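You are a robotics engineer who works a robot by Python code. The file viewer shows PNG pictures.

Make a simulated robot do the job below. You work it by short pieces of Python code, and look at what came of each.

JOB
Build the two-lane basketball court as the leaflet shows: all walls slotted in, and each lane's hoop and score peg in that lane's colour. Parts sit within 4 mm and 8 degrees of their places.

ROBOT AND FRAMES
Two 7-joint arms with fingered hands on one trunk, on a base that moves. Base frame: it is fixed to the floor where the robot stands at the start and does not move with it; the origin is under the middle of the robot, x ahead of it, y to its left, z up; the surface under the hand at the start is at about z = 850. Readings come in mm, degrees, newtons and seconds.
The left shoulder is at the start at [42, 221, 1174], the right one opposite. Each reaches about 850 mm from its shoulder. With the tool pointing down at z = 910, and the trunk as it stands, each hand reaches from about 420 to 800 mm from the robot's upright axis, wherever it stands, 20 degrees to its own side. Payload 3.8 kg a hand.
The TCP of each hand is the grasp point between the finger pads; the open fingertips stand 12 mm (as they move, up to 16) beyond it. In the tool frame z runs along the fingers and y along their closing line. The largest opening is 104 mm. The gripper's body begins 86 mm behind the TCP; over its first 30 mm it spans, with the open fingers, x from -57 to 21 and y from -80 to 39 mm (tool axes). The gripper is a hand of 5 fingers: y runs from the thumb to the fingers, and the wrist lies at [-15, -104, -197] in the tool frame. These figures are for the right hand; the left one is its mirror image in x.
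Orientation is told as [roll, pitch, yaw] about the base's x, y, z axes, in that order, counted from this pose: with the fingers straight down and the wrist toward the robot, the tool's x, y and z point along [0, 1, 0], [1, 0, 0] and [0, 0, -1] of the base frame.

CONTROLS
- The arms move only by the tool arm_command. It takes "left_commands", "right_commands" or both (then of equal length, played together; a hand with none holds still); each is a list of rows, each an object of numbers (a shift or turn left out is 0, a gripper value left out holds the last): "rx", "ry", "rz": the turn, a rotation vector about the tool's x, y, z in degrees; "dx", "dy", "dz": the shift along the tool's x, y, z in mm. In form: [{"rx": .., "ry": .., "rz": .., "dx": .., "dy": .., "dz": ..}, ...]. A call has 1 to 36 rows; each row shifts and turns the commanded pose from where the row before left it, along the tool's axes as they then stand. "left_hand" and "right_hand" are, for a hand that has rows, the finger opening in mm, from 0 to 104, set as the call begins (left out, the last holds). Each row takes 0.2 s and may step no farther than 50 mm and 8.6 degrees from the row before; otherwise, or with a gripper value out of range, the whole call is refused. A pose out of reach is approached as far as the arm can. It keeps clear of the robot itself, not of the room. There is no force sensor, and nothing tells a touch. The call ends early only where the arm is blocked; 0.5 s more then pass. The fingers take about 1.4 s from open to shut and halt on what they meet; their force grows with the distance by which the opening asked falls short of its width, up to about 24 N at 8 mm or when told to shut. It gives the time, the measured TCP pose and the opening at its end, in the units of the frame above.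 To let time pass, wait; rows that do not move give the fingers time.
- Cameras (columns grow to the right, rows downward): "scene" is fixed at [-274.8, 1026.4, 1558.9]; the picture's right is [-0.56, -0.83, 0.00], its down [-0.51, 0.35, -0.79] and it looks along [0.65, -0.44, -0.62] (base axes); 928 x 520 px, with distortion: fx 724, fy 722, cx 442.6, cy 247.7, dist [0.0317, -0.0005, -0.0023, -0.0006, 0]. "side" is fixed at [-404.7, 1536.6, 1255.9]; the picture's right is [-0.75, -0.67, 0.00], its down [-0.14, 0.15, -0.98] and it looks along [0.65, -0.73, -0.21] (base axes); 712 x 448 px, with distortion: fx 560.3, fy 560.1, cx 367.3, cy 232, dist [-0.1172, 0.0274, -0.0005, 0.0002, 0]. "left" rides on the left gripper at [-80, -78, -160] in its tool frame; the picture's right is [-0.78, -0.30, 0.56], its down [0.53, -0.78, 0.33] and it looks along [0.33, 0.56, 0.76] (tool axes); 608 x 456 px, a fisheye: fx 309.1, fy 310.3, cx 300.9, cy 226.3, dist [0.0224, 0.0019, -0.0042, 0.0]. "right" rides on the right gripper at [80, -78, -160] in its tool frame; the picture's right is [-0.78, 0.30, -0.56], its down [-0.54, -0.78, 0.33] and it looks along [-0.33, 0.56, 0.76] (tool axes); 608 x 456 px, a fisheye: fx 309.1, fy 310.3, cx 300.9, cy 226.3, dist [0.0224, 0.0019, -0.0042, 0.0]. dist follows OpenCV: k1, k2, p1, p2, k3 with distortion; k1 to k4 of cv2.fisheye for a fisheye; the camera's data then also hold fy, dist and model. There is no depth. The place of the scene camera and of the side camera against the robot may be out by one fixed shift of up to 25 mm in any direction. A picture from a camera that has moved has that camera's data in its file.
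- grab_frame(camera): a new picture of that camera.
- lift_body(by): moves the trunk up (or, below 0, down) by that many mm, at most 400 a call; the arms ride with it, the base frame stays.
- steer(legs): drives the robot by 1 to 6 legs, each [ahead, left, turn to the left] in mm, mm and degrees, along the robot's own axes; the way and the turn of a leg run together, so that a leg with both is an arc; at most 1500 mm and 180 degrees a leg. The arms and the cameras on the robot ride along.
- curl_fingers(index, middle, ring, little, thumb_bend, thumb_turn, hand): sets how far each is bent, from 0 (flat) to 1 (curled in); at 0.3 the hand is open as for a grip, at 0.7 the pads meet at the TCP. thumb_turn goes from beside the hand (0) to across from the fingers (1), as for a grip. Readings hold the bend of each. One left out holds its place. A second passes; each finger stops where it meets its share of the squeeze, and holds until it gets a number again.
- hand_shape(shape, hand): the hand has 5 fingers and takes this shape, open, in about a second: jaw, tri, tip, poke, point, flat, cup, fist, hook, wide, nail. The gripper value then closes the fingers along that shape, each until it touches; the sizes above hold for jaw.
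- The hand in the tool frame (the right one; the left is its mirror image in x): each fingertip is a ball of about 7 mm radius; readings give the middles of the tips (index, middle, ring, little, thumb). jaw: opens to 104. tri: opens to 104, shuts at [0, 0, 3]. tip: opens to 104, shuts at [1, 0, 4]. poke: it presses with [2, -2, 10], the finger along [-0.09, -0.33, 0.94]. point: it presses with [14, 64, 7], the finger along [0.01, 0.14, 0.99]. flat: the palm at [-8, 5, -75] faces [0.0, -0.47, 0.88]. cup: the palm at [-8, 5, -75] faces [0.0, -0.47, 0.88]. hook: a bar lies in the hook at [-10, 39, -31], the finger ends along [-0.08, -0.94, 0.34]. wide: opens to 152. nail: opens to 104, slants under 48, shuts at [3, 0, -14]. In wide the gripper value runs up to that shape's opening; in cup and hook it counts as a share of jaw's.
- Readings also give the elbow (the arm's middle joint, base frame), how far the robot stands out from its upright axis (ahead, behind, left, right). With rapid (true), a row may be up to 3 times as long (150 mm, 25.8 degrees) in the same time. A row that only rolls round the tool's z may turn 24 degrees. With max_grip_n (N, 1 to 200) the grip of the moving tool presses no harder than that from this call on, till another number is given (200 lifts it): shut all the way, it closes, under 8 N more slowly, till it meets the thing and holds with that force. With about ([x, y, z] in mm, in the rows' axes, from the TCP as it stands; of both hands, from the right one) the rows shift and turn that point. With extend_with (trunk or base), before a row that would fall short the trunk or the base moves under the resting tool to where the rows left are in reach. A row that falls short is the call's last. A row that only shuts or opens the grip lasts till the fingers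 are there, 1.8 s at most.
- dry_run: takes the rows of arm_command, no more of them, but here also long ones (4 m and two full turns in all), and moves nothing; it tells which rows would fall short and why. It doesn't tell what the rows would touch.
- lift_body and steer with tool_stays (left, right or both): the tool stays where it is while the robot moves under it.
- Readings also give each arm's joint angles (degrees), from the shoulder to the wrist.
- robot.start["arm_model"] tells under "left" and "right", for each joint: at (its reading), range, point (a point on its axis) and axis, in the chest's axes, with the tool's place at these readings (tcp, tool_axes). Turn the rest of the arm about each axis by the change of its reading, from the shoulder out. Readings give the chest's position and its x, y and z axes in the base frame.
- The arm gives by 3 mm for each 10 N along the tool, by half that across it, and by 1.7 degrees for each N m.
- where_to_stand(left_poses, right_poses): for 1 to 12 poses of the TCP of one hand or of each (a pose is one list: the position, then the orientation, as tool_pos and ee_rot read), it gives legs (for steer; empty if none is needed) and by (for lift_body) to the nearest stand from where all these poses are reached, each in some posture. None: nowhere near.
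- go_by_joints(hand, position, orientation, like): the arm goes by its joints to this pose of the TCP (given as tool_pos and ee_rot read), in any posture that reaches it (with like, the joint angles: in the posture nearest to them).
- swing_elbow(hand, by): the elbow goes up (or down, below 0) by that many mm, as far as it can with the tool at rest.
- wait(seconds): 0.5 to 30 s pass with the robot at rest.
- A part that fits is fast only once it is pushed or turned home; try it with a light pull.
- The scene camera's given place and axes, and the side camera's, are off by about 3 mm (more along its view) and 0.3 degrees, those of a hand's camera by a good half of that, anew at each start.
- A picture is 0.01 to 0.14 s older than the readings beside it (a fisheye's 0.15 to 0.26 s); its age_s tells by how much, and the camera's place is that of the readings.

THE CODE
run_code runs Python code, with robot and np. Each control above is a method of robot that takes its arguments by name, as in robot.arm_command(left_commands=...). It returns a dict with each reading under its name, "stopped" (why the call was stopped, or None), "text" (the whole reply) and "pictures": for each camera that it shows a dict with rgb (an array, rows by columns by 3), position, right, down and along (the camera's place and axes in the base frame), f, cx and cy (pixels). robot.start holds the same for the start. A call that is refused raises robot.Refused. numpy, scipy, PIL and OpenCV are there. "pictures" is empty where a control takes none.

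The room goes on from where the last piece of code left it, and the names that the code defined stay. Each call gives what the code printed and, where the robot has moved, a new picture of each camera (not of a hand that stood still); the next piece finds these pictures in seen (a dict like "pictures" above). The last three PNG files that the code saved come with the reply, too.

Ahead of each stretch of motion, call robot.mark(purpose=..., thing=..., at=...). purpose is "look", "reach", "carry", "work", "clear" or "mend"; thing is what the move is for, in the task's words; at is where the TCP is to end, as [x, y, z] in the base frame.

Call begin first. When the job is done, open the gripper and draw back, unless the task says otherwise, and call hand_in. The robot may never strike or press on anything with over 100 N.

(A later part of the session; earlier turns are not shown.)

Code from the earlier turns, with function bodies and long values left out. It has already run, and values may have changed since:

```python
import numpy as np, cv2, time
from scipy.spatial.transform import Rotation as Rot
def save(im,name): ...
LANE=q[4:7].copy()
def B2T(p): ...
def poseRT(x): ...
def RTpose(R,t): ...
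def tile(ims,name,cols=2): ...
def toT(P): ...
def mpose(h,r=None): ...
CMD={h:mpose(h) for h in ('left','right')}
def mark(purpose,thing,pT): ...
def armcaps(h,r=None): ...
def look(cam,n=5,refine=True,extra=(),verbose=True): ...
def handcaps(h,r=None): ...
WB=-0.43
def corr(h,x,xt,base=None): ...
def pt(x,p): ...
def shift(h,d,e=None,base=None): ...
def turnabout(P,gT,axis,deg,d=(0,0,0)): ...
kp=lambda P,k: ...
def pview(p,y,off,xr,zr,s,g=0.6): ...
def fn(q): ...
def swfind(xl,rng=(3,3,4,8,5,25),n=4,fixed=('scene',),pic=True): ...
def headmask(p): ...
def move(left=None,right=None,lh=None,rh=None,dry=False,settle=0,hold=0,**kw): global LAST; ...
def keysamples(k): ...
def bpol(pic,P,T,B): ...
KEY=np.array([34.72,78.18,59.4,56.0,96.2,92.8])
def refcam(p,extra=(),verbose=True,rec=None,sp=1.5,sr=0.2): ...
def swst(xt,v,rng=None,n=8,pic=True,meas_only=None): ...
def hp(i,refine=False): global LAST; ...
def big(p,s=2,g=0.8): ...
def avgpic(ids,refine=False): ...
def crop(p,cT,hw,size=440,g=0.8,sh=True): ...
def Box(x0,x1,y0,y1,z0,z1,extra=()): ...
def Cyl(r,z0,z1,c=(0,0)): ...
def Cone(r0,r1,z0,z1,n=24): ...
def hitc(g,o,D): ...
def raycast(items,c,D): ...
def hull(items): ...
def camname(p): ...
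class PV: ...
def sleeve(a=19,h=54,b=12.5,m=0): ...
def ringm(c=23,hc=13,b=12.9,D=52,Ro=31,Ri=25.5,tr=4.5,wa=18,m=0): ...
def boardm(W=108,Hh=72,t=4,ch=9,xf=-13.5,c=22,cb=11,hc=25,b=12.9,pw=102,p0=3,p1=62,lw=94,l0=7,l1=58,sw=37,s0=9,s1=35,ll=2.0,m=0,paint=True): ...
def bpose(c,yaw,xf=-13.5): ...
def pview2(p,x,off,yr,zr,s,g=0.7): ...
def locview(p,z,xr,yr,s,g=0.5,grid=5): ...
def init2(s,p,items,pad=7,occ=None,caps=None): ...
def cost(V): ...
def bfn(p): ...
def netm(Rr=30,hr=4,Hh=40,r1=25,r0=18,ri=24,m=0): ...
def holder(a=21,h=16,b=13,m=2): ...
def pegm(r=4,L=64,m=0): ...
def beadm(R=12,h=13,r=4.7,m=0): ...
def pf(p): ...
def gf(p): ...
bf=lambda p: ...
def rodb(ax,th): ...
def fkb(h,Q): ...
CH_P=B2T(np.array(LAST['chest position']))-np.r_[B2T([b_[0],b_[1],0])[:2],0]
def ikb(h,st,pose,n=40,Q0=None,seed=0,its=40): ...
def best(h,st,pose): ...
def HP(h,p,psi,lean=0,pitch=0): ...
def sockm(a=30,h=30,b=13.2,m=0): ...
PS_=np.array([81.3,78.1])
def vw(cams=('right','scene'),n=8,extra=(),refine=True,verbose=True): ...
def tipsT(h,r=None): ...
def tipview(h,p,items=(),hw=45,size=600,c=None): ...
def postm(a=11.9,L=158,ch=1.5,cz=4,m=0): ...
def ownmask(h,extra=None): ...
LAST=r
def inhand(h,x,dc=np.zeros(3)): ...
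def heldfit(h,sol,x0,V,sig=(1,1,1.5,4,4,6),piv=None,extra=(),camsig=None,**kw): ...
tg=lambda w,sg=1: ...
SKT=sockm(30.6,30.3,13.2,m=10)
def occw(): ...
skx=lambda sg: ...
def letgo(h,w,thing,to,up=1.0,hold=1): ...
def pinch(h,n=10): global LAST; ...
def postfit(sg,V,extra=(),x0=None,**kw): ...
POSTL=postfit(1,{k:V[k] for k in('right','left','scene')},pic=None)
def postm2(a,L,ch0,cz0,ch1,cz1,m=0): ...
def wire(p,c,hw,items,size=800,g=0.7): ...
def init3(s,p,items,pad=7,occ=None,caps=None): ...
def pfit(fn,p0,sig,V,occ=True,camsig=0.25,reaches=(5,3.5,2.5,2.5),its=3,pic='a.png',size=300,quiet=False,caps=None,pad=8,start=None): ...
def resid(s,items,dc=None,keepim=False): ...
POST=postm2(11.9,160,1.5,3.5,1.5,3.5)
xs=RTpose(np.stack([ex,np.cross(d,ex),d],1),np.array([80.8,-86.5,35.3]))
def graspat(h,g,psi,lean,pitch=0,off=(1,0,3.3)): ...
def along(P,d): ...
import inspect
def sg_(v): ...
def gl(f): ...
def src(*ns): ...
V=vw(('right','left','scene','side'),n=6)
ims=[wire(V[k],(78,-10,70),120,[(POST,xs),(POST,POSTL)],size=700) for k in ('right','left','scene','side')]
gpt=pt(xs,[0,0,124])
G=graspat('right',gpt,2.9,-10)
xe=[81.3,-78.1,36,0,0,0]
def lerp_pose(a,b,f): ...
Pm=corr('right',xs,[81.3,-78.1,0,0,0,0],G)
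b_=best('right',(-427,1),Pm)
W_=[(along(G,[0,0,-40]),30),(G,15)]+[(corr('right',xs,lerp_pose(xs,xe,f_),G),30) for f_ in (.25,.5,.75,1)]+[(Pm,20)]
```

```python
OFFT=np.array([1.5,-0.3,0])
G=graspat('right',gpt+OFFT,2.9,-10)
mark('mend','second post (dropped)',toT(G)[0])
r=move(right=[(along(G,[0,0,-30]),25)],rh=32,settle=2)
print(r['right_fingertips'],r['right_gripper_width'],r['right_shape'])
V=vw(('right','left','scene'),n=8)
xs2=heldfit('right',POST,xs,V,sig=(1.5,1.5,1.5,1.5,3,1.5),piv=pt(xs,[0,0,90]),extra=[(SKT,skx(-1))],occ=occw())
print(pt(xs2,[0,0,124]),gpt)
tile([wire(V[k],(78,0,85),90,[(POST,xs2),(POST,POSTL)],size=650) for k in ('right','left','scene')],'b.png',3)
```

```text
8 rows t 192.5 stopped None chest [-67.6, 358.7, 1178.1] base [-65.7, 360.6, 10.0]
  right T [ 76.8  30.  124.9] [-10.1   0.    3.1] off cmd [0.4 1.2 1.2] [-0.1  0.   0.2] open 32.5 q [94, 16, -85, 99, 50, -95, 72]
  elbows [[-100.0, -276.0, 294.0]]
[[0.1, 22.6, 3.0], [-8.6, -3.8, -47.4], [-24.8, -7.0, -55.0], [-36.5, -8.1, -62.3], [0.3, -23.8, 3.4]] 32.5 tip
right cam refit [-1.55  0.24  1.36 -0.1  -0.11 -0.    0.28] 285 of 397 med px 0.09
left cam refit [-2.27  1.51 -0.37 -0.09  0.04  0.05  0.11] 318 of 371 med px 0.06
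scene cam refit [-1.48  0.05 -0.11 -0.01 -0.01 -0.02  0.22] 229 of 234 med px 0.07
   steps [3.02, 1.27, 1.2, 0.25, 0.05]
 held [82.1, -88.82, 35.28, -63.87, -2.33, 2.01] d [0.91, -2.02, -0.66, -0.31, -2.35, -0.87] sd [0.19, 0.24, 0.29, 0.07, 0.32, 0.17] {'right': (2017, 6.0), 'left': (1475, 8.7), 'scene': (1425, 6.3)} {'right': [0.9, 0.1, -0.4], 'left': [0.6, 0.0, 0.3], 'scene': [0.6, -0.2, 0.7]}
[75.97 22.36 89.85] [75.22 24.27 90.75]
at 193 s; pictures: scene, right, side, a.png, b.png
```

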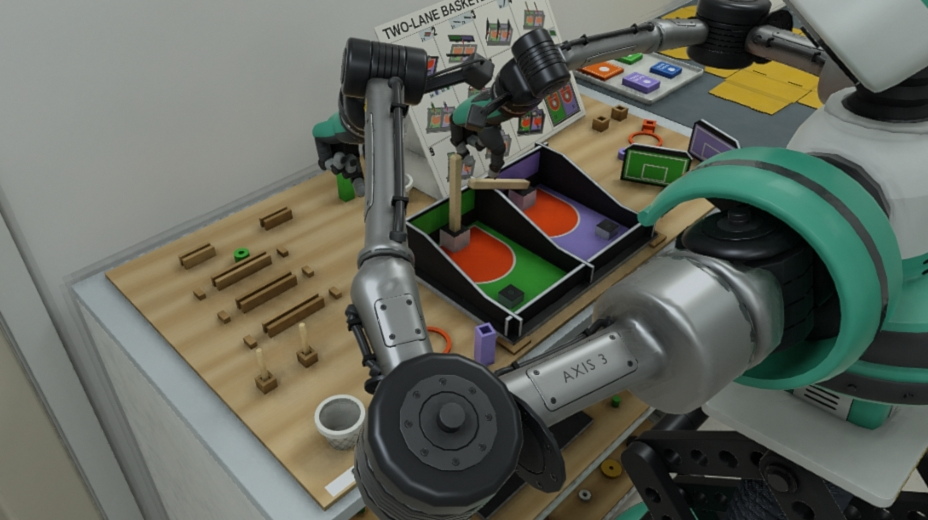

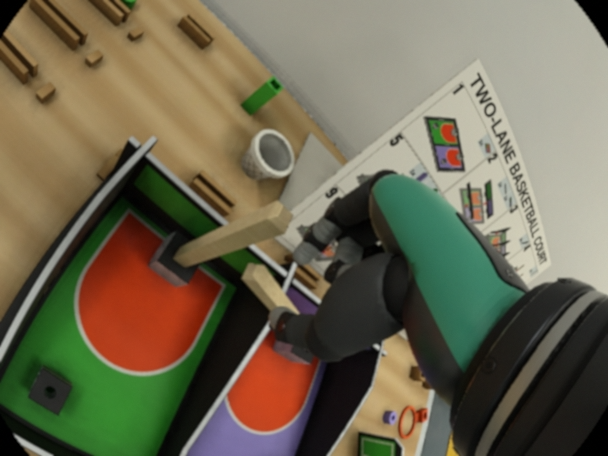

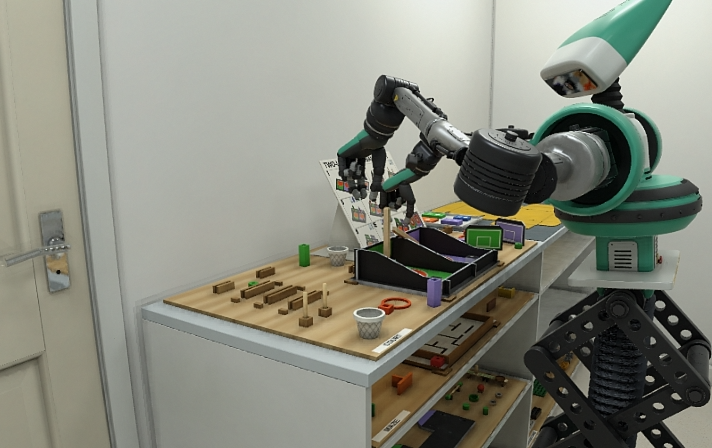

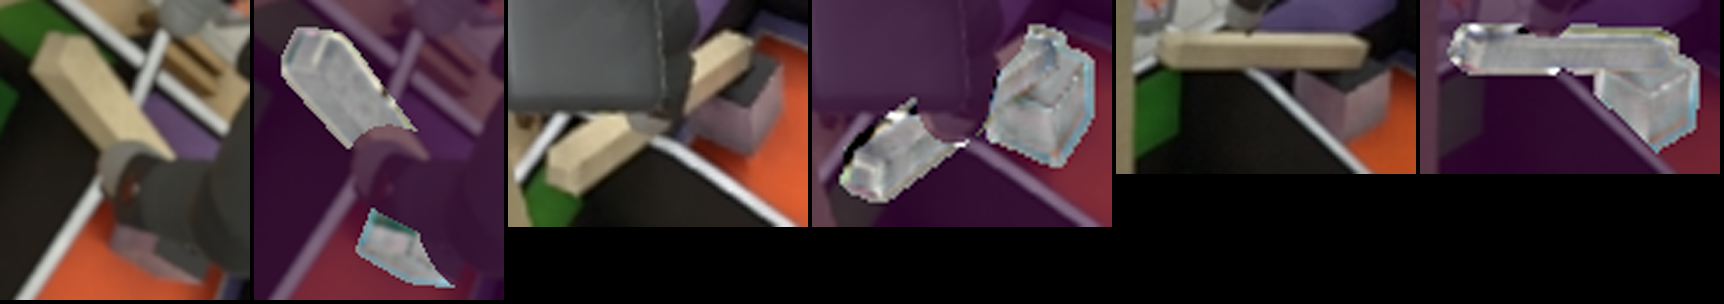

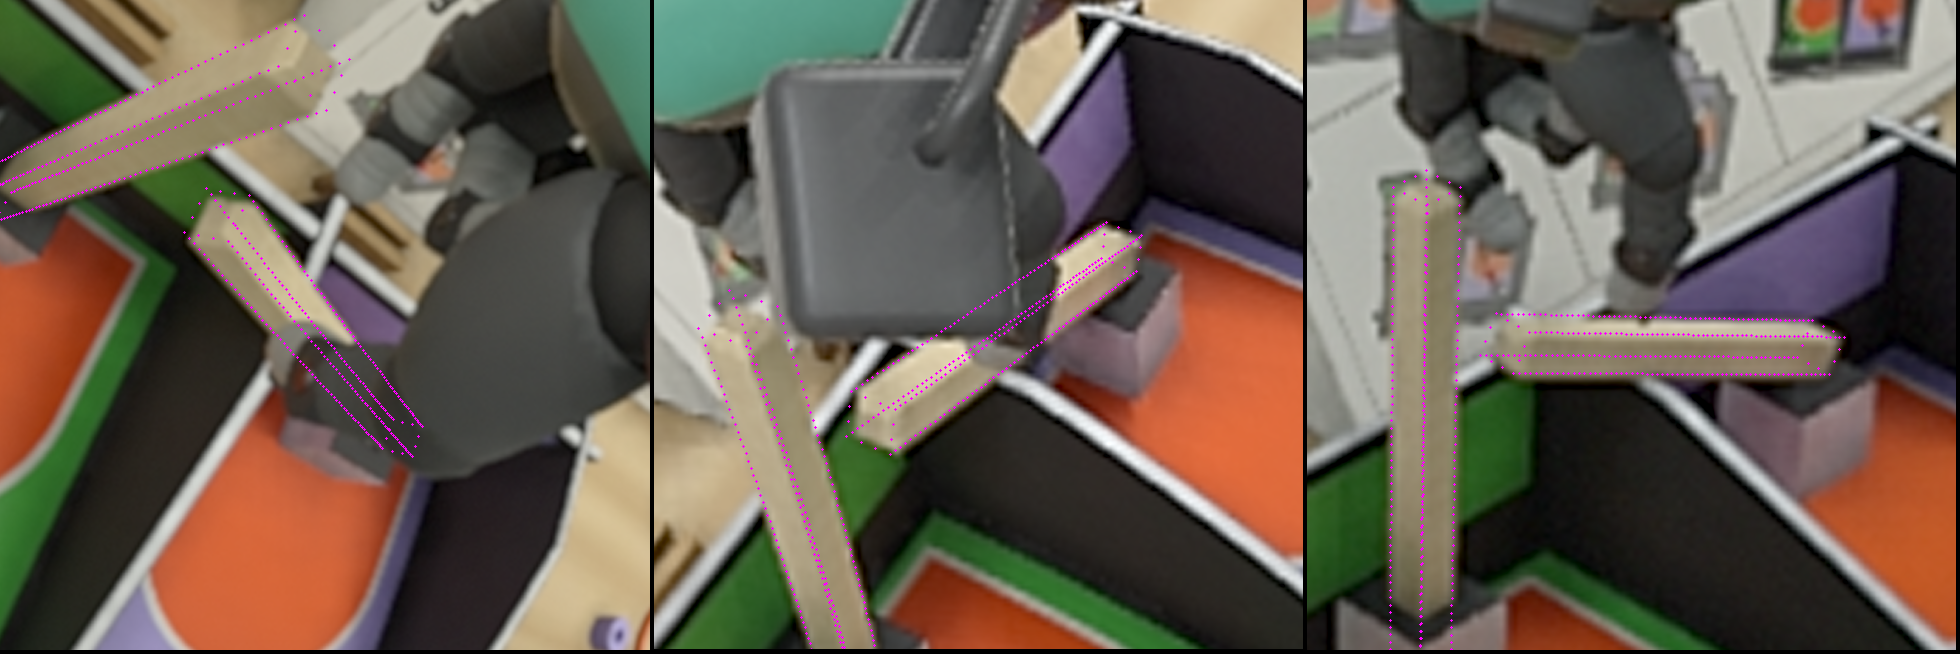

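```python
def cmat(p): return np.stack([p['right'],p['down'],p['along']],1)
def vw(cams=('right','scene'),n=8,extra=(),refine=True,verbose=True):
    V={}
    for k in cams:
        p=look(k,n,refine=False); p['cam']=k
        p['caps']=[c for h in('left','right') for c in handcaps(h)+([] if h==k else armcaps(h))]
        if k in('left','right'): p['mask']=ownmask(k)
        p0=p
        if refine and k!='side':
            if verbose: print(k,end='')
            p=refcam(p,extra,verbose,**({'sp':1.0,'sr':0.03} if k=='scene' else {}))
        if k in('left','right'):
            D=cmat(p)@cmat(p0).T; tp,R=mpose(k); p['tool']=(np.array(p['position'])+D@(tp-np.array(p0['position'])),D@R)
            if verbose and refine: print('   ',k,'tool in court',np.round(toT(p['tool'])[0],2),np.round(toT(p['tool'])[1],2),'minus reading',np.round(B2T(p['tool'][0])-B2T(tp),2))
        V[k]=p
    return V
V=vw(('right','left','scene'),n=8)
def pcen(h,P=None):
    F=np.array(LAST[h+'_fingertips']); P=P or mpose(h); return B2T(P[0]+P[1]@((F[0]+F[4])/2))
print(pcen('right',V['right']['tool']))
xs3=heldfit('right',POST,xs2,{k:V[k] for k in('right','scene')},sig=(1.5,1.5,1.5,1.5,3,1.5),piv=pt(xs,[0,0,120]),extra=[],occ=occw(),camsig=0.1)
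print(pt(xs3,[0,0,124]))
```

```text
right cam refit [-1.6   0.25  1.35 -0.1  -0.12 -0.    0.28] 286 of 397 med px 0.1
    right tool in court [ 75.54  30.19 126.63] [-10.22  -0.09   3.1 ] minus reading [-1.3   0.22  1.7 ]
left cam refit [-2.33  1.51 -0.4  -0.09  0.04  0.05  0.11] 318 of 371 med px 0.06
    left tool in court [ 11.12 279.32 219.47] [ -0.09  -0.18 -19.74] minus reading [-2.23  1.76 -0.56]
scene cam refit [-1.46  0.04 -0.12 -0.01 -0.   -0.02  0.22] 228 of 234 med px 0.07
[ 74.97  29.79 123.44]
   steps [2.16, 1.7, 0.95, 0.5, 0.46, 0.19]
 held [82.02, -89.61, 34.13, -63.98, -1.85, 2.27] d [-0.12, -0.69, -1.35, -0.13, 0.47, 0.25] sd [0.18, 0.2, 0.25, 0.08, 0.41, 0.22] {'right': (1400, 4.7), 'scene': (900, 6.8)} {}
[75.85 21.67 88.49]
at 193 s; pictures: a.png
```

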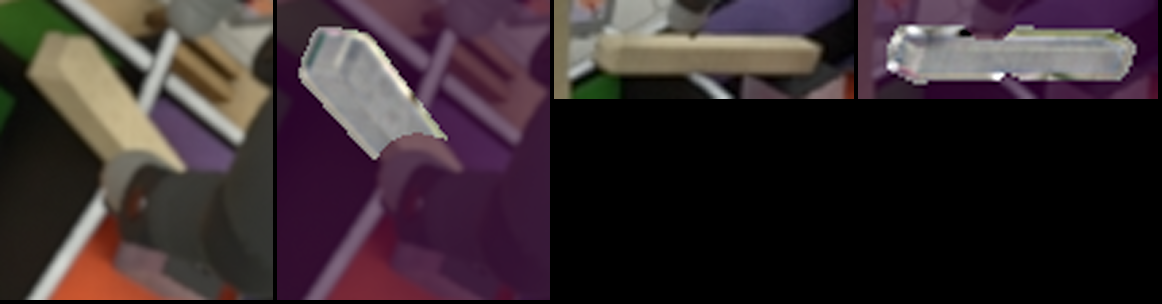

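```python
xs=xs3.copy()
G=shift('right',[0.1,-6.6,-32.6])
r=move(right=[(G,14)],settle=2)
V=vw(('right','left','scene'),n=8)
print('pinch centre',pcen('right',V['right']['tool']),pcen('right'))
tile([wire(V[k],(76,24,90),45,[(POST,xs)],size=650) for k in ('right','left','scene')]+[tipview('right',V[k],hw=45,size=650,c=(76,24,90)) for k in ('right','left','scene')],'b.png',3)
```

```text
6 rows t 194.1 stopped None chest [-67.3, 358.9, 1179.9] base [-65.7, 360.7, 10.0]
  right T [77.1 22.9 91. ] [-10.1   0.    3.1] off cmd [ 0.6  0.7 -0.1] [-0.1  0.   0.2] open 32.5 q [91, 18, -88, 100, 47, -92, 74]
  elbows [[-103.0, -286.0, 281.0]]
right cam refit [-1.62  0.47  1.39  0.16 -0.08  0.06  0.26] 253 of 395 med px 0.09
    right tool in court [76.   24.11 92.31] [-9.96 -0.12  3.17] minus reading [-1.14  1.2   1.29]
left cam refit [-1.88  0.99 -0.37 -0.09  0.07  0.04  0.12] 315 of 369 med px 0.06
    left tool in court [ 11.21 278.95 219.44] [ -0.1   -0.14 -19.76] minus reading [-1.97  1.16 -0.59]
scene cam refit [-1.5   0.06 -0.11 -0.01 -0.01 -0.02  0.22] 230 of 234 med px 0.06
pinch centre [75.42 23.72 89.13] [76.55 22.51 87.84]
at 194 s; pictures: scene, right, side, b.png
```

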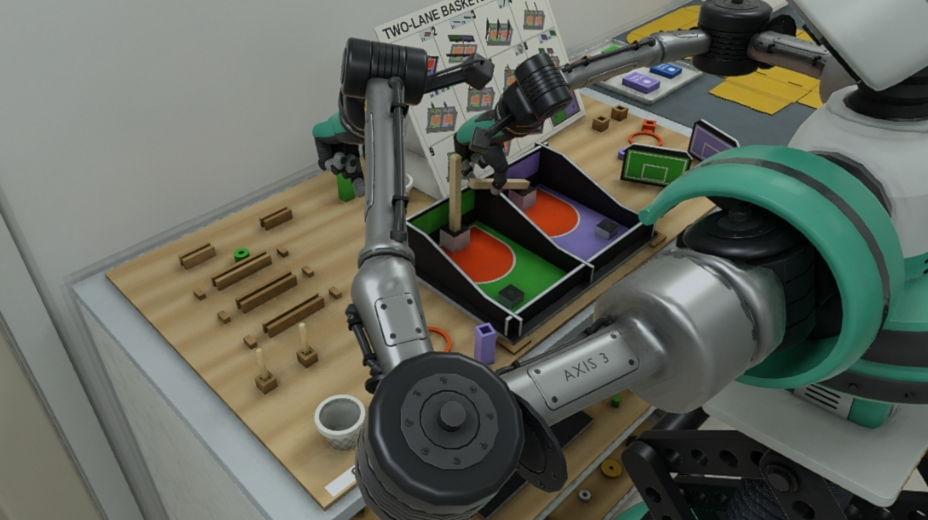

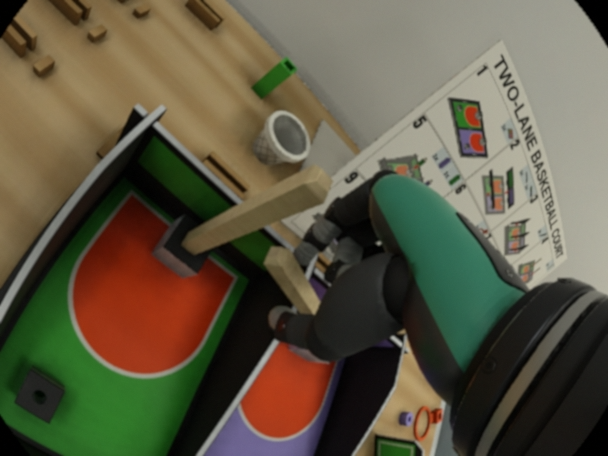

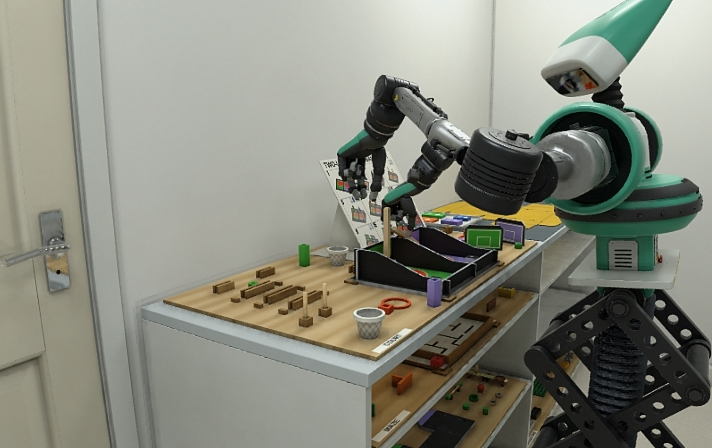

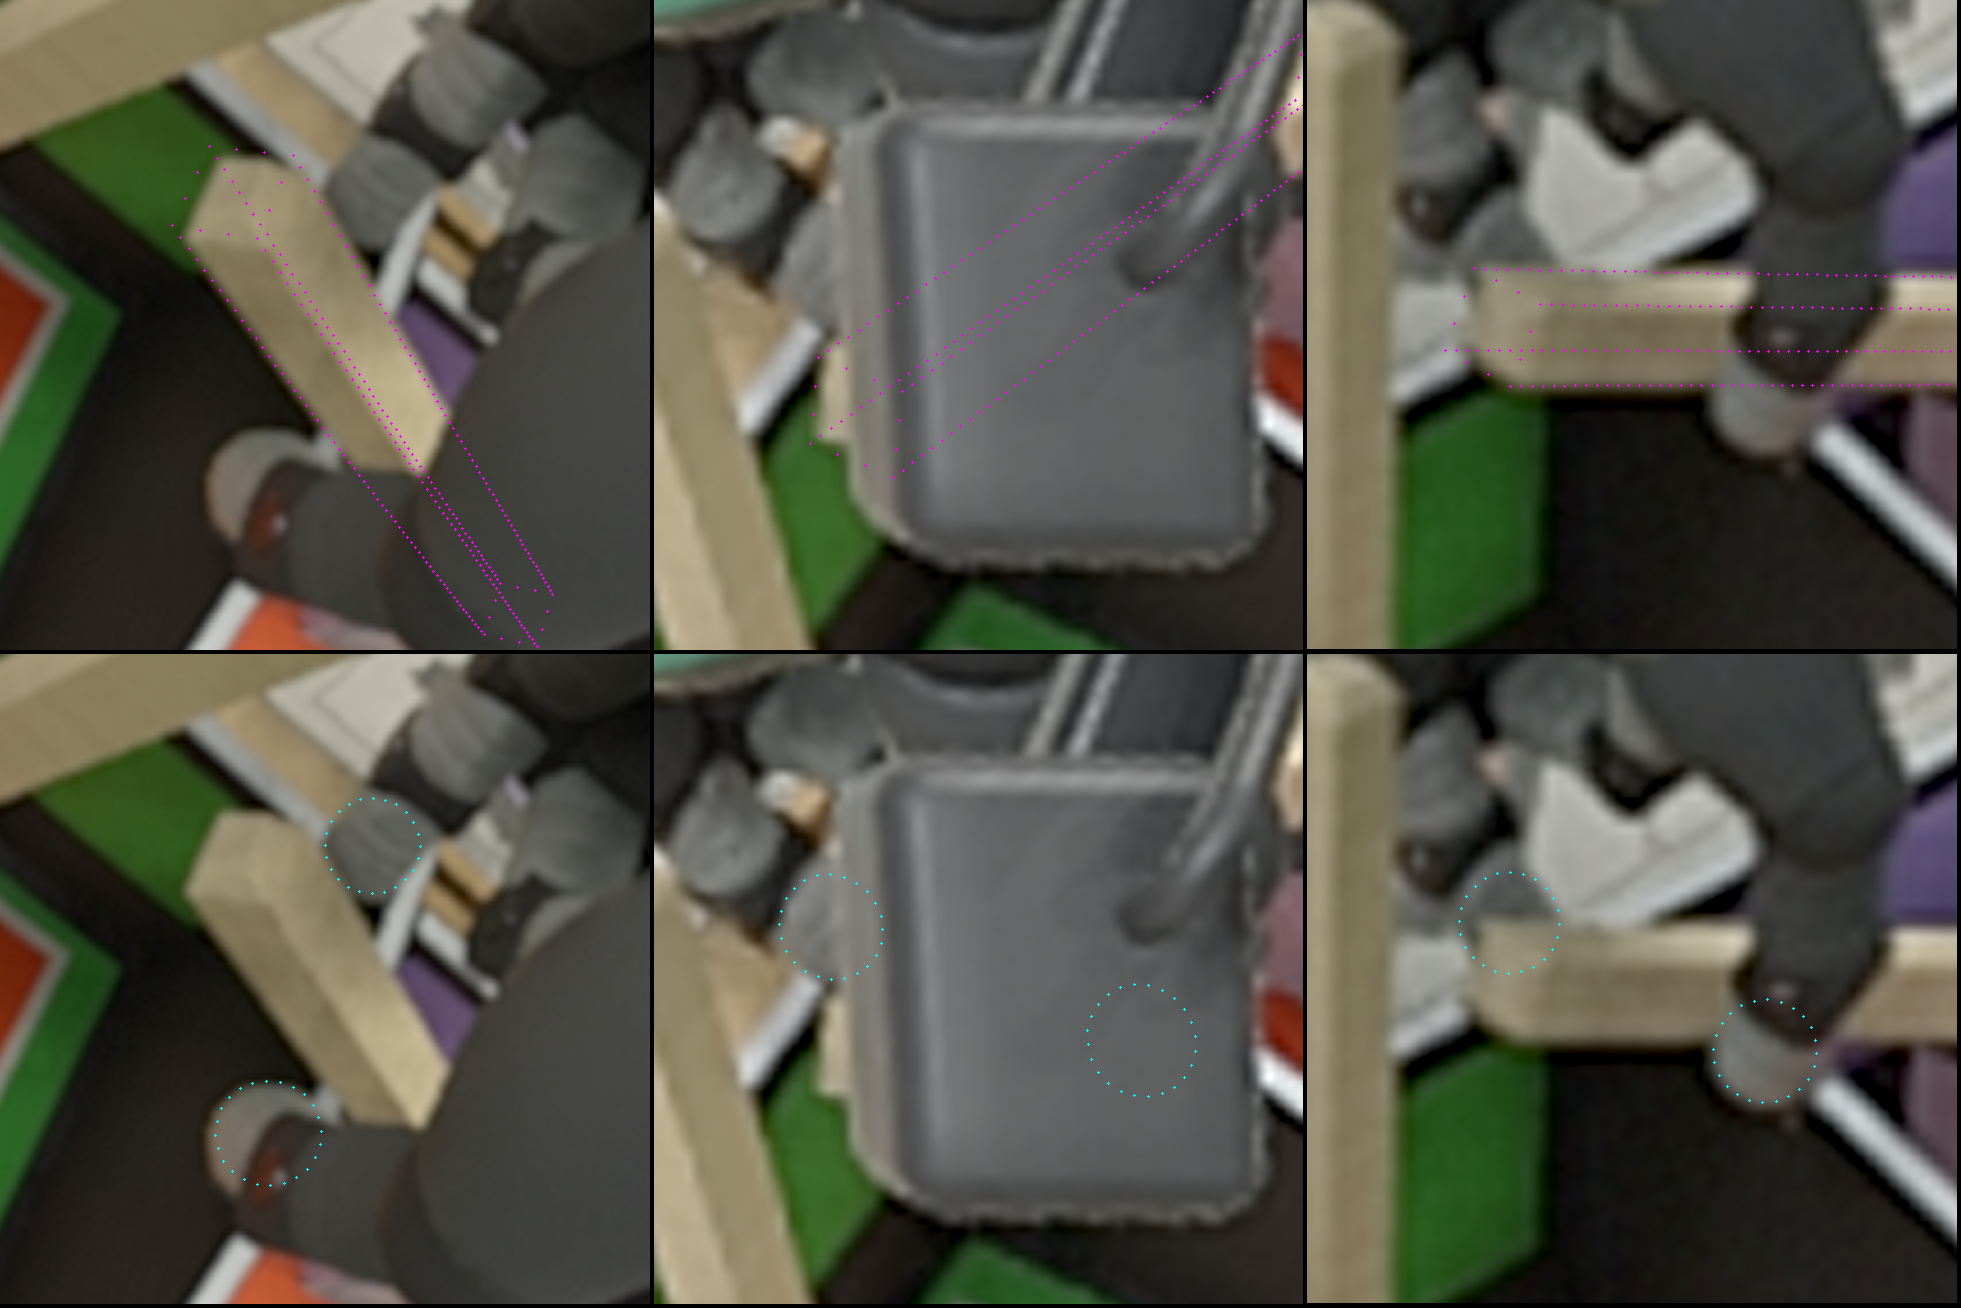

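```python
r=pinch('right',6)
r=move(right=[(CMD['right'],5)],settle=1); print(r['right_fingertips'],r['right_gripper_width'])
V=vw(('right','scene'),n=8)
print('pinch centre',pcen('right',V['right']['tool']),pcen('right'))
xs4=heldfit('right',POST,xs,V,sig=(1.5,1.5,1.5,1.5,3,1.5),extra=[],occ=occw(),camsig=0.1)
tile([wire(V[k],(76,0,80),80,[(POST,xs4)],size=650) for k in ('right','scene')]+[tipview('right',V[k],hw=45,size=650,c=(76,24,90)) for k in ('right',)],'b.png',3)
```

```text
pinch t 196.0 open 9.7 [[0.6, 12.4, 4.4], [-9.5, -3.9, -52.3], [-23.4, -7.5, -59.7], [-35.4, -7.8, -65.9], [-0.5, -11.5, 3.0]] None
2 rows t 196.6 stopped None chest [-67.2, 359.0, 1179.9] base [-65.7, 360.7, 10.0]
  right T [77.1 23.  90.9] [-10.1   0.    3.1] off cmd [ 0.6  0.8 -0.2] [-0.1  0.   0.2] open 9.7 q [91, 18, -88, 100, 47, -92, 74]
  elbows [[-103.0, -286.0, 281.0]]
[[0.6, 12.4, 4.4], [-7.6, -2.7, -57.1], [-25.0, -7.1, -64.0], [-35.7, -6.4, -68.7], [-0.5, -11.5, 3.0]] 9.7
right cam refit [-1.42  0.42  0.84  0.17 -0.1   0.07  0.27] 261 of 407 med px 0.09
    right tool in court [76.25 24.13 91.7 ] [-9.96 -0.13  3.17] minus reading [-0.89  1.12  0.77]
scene cam refit [-1.49  0.05 -0.12 -0.01 -0.   -0.02  0.23] 230 of 234 med px 0.06
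pinch centre [76.74 23.56 88.04] [77.63 22.43 87.28]
   steps [3.37, 1.83, 1.4, 0.38, 0.21]
 held [82.88, -89.6, 34.1, -63.79, -1.09, 3.15] d [-0.15, -0.23, 0.35, 0.16, 0.77, 0.88] sd [0.26, 0.25, 0.35, 0.1, 0.59, 0.31] {'right': (1472, 6.9), 'scene': (714, 8.8)} {}
at 197 s; pictures: scene, right, side, a.png, b.png
```

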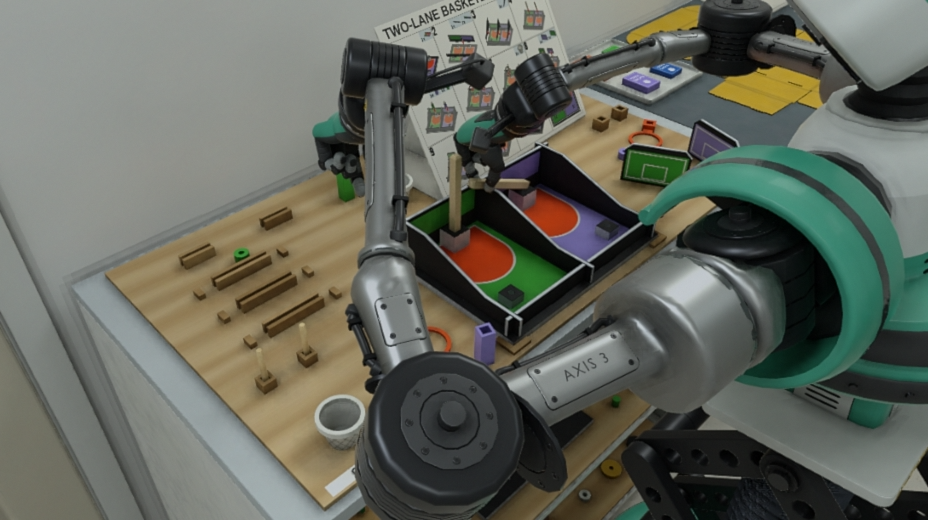

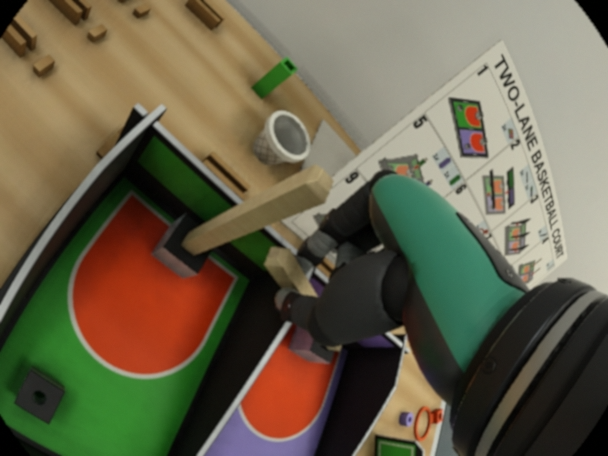

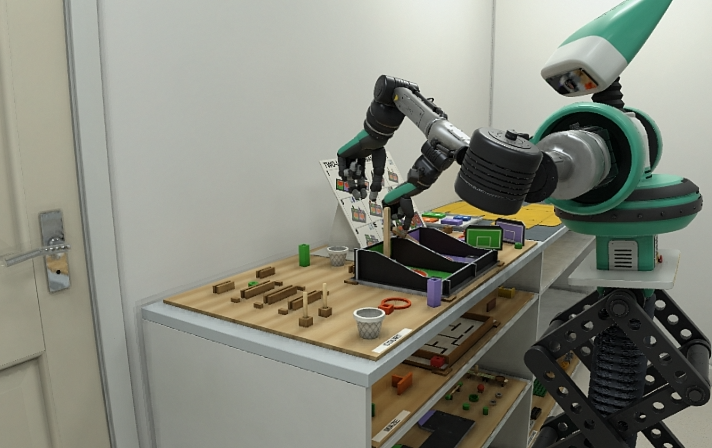

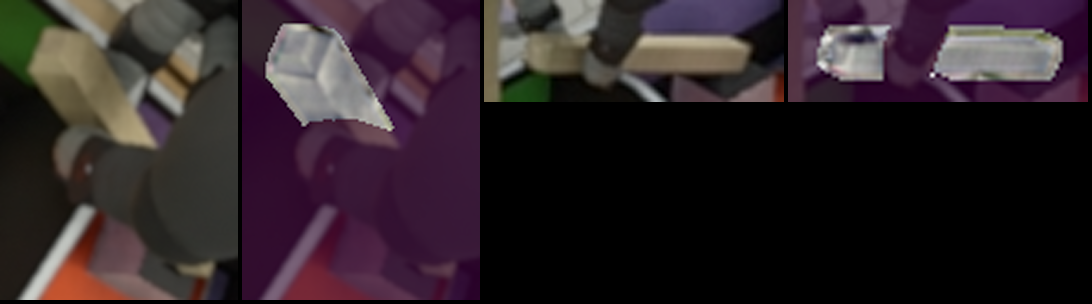

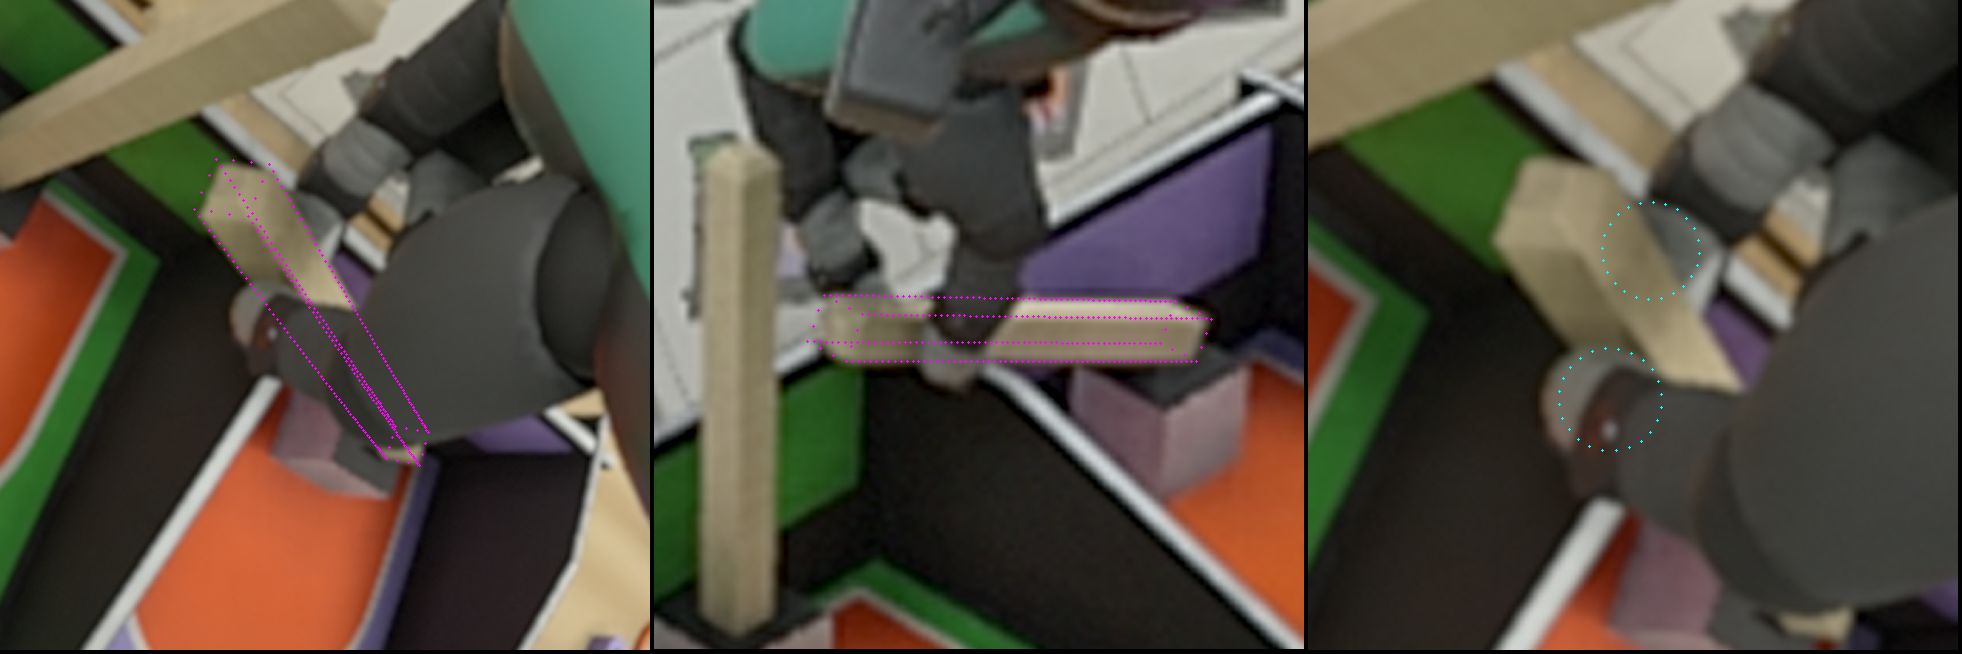

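```python
xs=xs4.copy(); G=CMD['right']
xe=np.array([80.9,-78.1,35.5,0,0,0])
def arcpose(f):
    x_=lerp_pose(xs,xe,f); x_[2]+=2.0*np.sin(np.pi*min(1,f*1.0))**0.5 if 0<f<1 else 0; return x_
mark('mend','second post (dropped)',toT(corr('right',xs,xe,G))[0])
r=move(right=[(corr('right',xs,arcpose(0.07),G),6),(corr('right',xs,arcpose(0.15),G),8)],settle=2); print(r['right_fingertips'],r['right_gripper_width'])
V=vw(('right','scene'),n=8)
xa=heldfit('right',POST,arcpose(0.15),V,sig=(1.5,1.5,1.5,3,3,1.5),extra=[],occ=occw(),camsig=0.1); print(arcpose(0.15))
tile([wire(V[k],(76,-10,80),90,[(POST,xa)],size=650) for k in ('right','scene')],'b.png',2)
```

```text
7 rows t 198.1 stopped None chest [-67.1, 359.1, 1179.9] base [-65.7, 360.7, 10.0]
  right T [ 78.7  14.8 110.9] [-0.7 -0.1  2.6] off cmd [1.3 1.9 0.4] [-0.3 -0.1  0. ] open 9.7 q [90, 25, -83, 105, 49, -87, 76]
  elbows [[-116.0, -322.0, 277.0]]
[[0.6, 12.4, 4.4], [-8.4, -2.0, -59.2], [-24.9, -4.2, -65.9], [-37.1, -6.2, -70.0], [-0.5, -11.5, 3.0]] 9.7
right cam refit [-1.91 -0.74  2.63  0.03 -0.12  0.1   0.26] 284 of 424 med px 0.09
    right tool in court [ 77.14  14.6  113.73] [-0.69 -0.23  2.7 ] minus reading [-1.53 -0.23  2.8 ]
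scene cam refit [-1.49  0.04 -0.1  -0.01 -0.   -0.02  0.23] 231 of 234 med px 0.06
   steps [4.55, 1.74, 0.94, 0.64, 0.05]
 held [83.21, -85.96, 31.97, -52.8, -1.27, 2.29] d [1.12, 0.14, -1.18, 1.42, -0.04, -0.3] sd [0.22, 0.22, 0.32, 0.1, 0.43, 0.33] {'right': (1383, 5.3), 'scene': (666, 7.6)} {}
[ 82.58 -87.88  35.66 -54.22  -1.17   2.63]
at 198 s; pictures: scene, right, side, a.png, b.png
```

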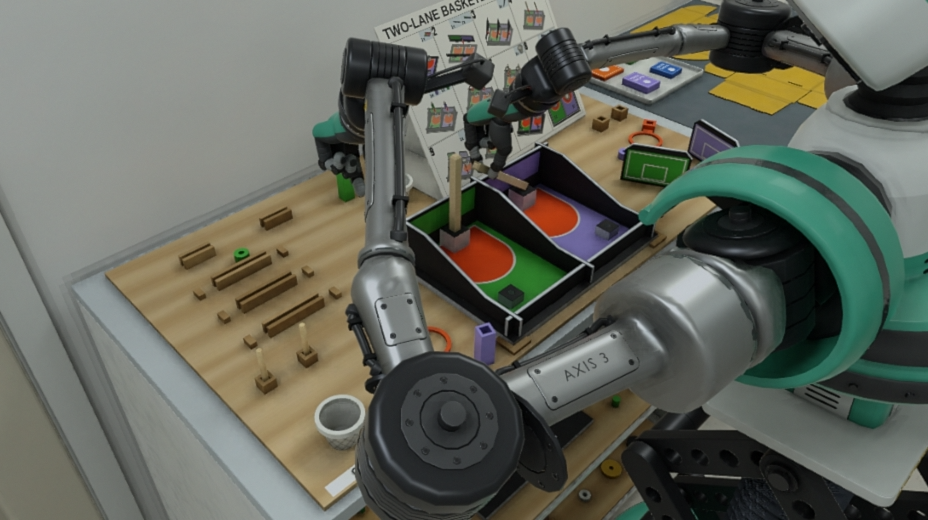

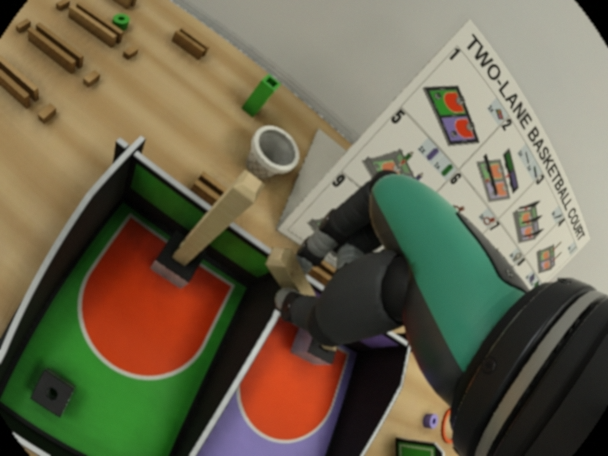

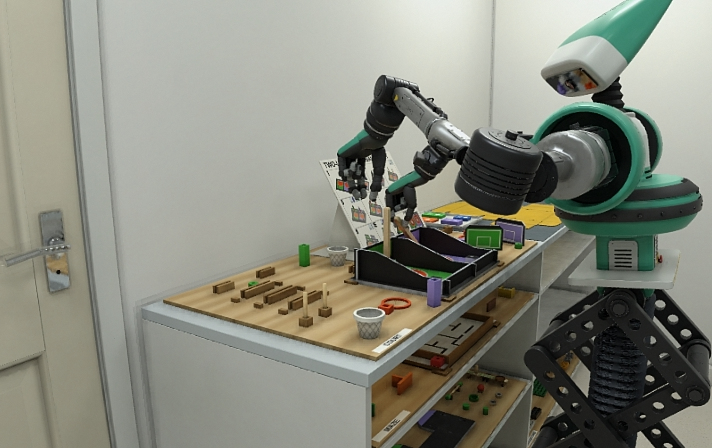

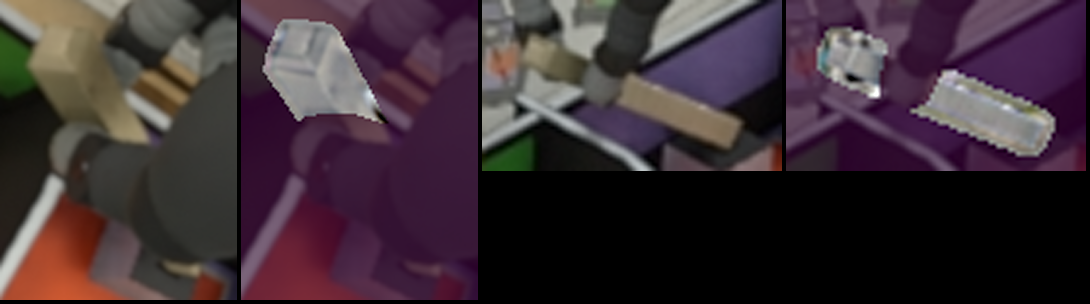

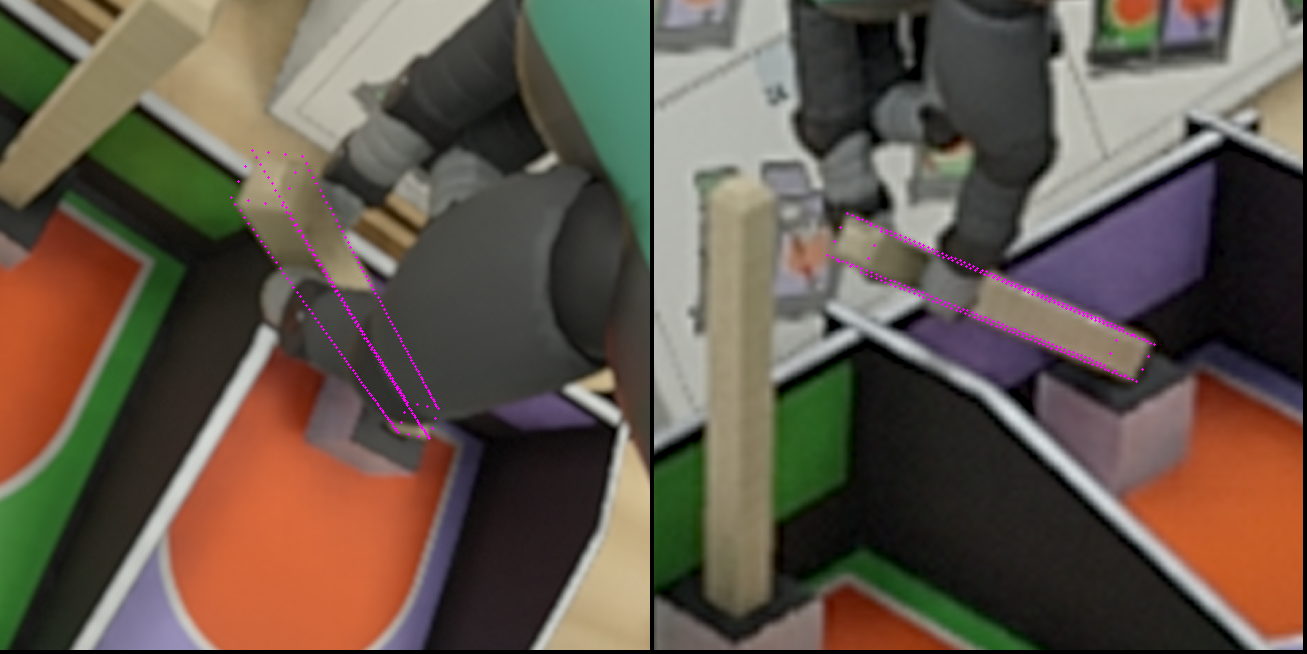

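```python
xs=xa.copy(); G=CMD['right']
xe=np.array([80.9,-78.1,36.5,0,0,0])
def arcpose(f):
    x_=lerp_pose(xs,xe,f); x_[2]+=2.5*np.sin(np.pi*f)**0.5 if 0<f<1 else 0; return x_
r=move(right=[(corr('right',xs,arcpose(f_),G),10) for f_ in (.1,.2,.3,.4,.5,.6,.7,.8,.9,1)],settle=3); print(r['right_fingertips'],r['right_gripper_width'])
V=vw(('right','left','scene'),n=8)
xa=heldfit('right',POST,xe,V,sig=(1.5,1.5,1.5,3,3,3),extra=[(SKT,skx(-1))],occ=occw(),camsig=0.3); print(xe, pt(xa,[0,0,160]))
tile([wire(V[k],(80,-78,100),100,[(POST,xa)],size=650) for k in ('right','left','scene')],'b.png',3)
```

```text
16 rows t 202.0 stopped None chest [-66.8, 359.4, 1179.7] base [-65.7, 360.7, 10.0]
  right T [ 81.6 -79.7 162.9] [52.1  0.5  1.3] off cmd [0.8 1.1 0.1] [-0.3 -0.   0.2] open 9.7 q [67, 65, -62, 118, 77, -36, 68]
  elbows [[-254.0, -476.0, 242.0]]
[[0.6, 12.4, 4.4], [-8.4, -2.0, -59.2], [-24.9, -4.2, -65.9], [-37.1, -6.2, -70.0], [-0.5, -11.5, 3.0]] 9.7
right cam refit [-1.24  0.72  1.3  -0.18 -0.06  0.16  0.32] 303 of 394 med px 0.1
    right tool in court [ 80.34 -79.07 164.02] [51.91  0.47  1.47] minus reading [-1.23  0.61  1.09]
left cam refit [-1.95  0.82 -0.05 -0.06  0.07  0.03  0.12] 322 of 371 med px 0.06
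    left tool in court [ 11.32 278.74 219.8 ] [ -0.07  -0.14 -19.76] minus reading [-2.05  1.09 -0.23]
scene cam refit [-1.42 -0.03 -0.14 -0.   -0.   -0.02  0.23] 231 of 234 med px 0.07
   steps [3.71, 0.9, 0.62, 0.61, 0.11]
 held [80.79, -81.67, 36.52, -2.11, 0.15, -0.27] d [0.25, 0.99, -0.12, -2.11, 0.15, -0.27] sd [0.12, 0.15, 0.2, 0.12, 0.09, 0.79] {'right': (2121, 4.9), 'left': (2031, 6.9), 'scene': (1966, 6.5)} {'right': [0.8, 0.1, 0.2], 'left': [0.5, -0.2, 0.3]}
[ 80.9 -78.1  36.5   0.    0.    0. ] [ 81.25 -75.78 196.42]
at 202 s; pictures: scene, right, side, a.png, b.png
```

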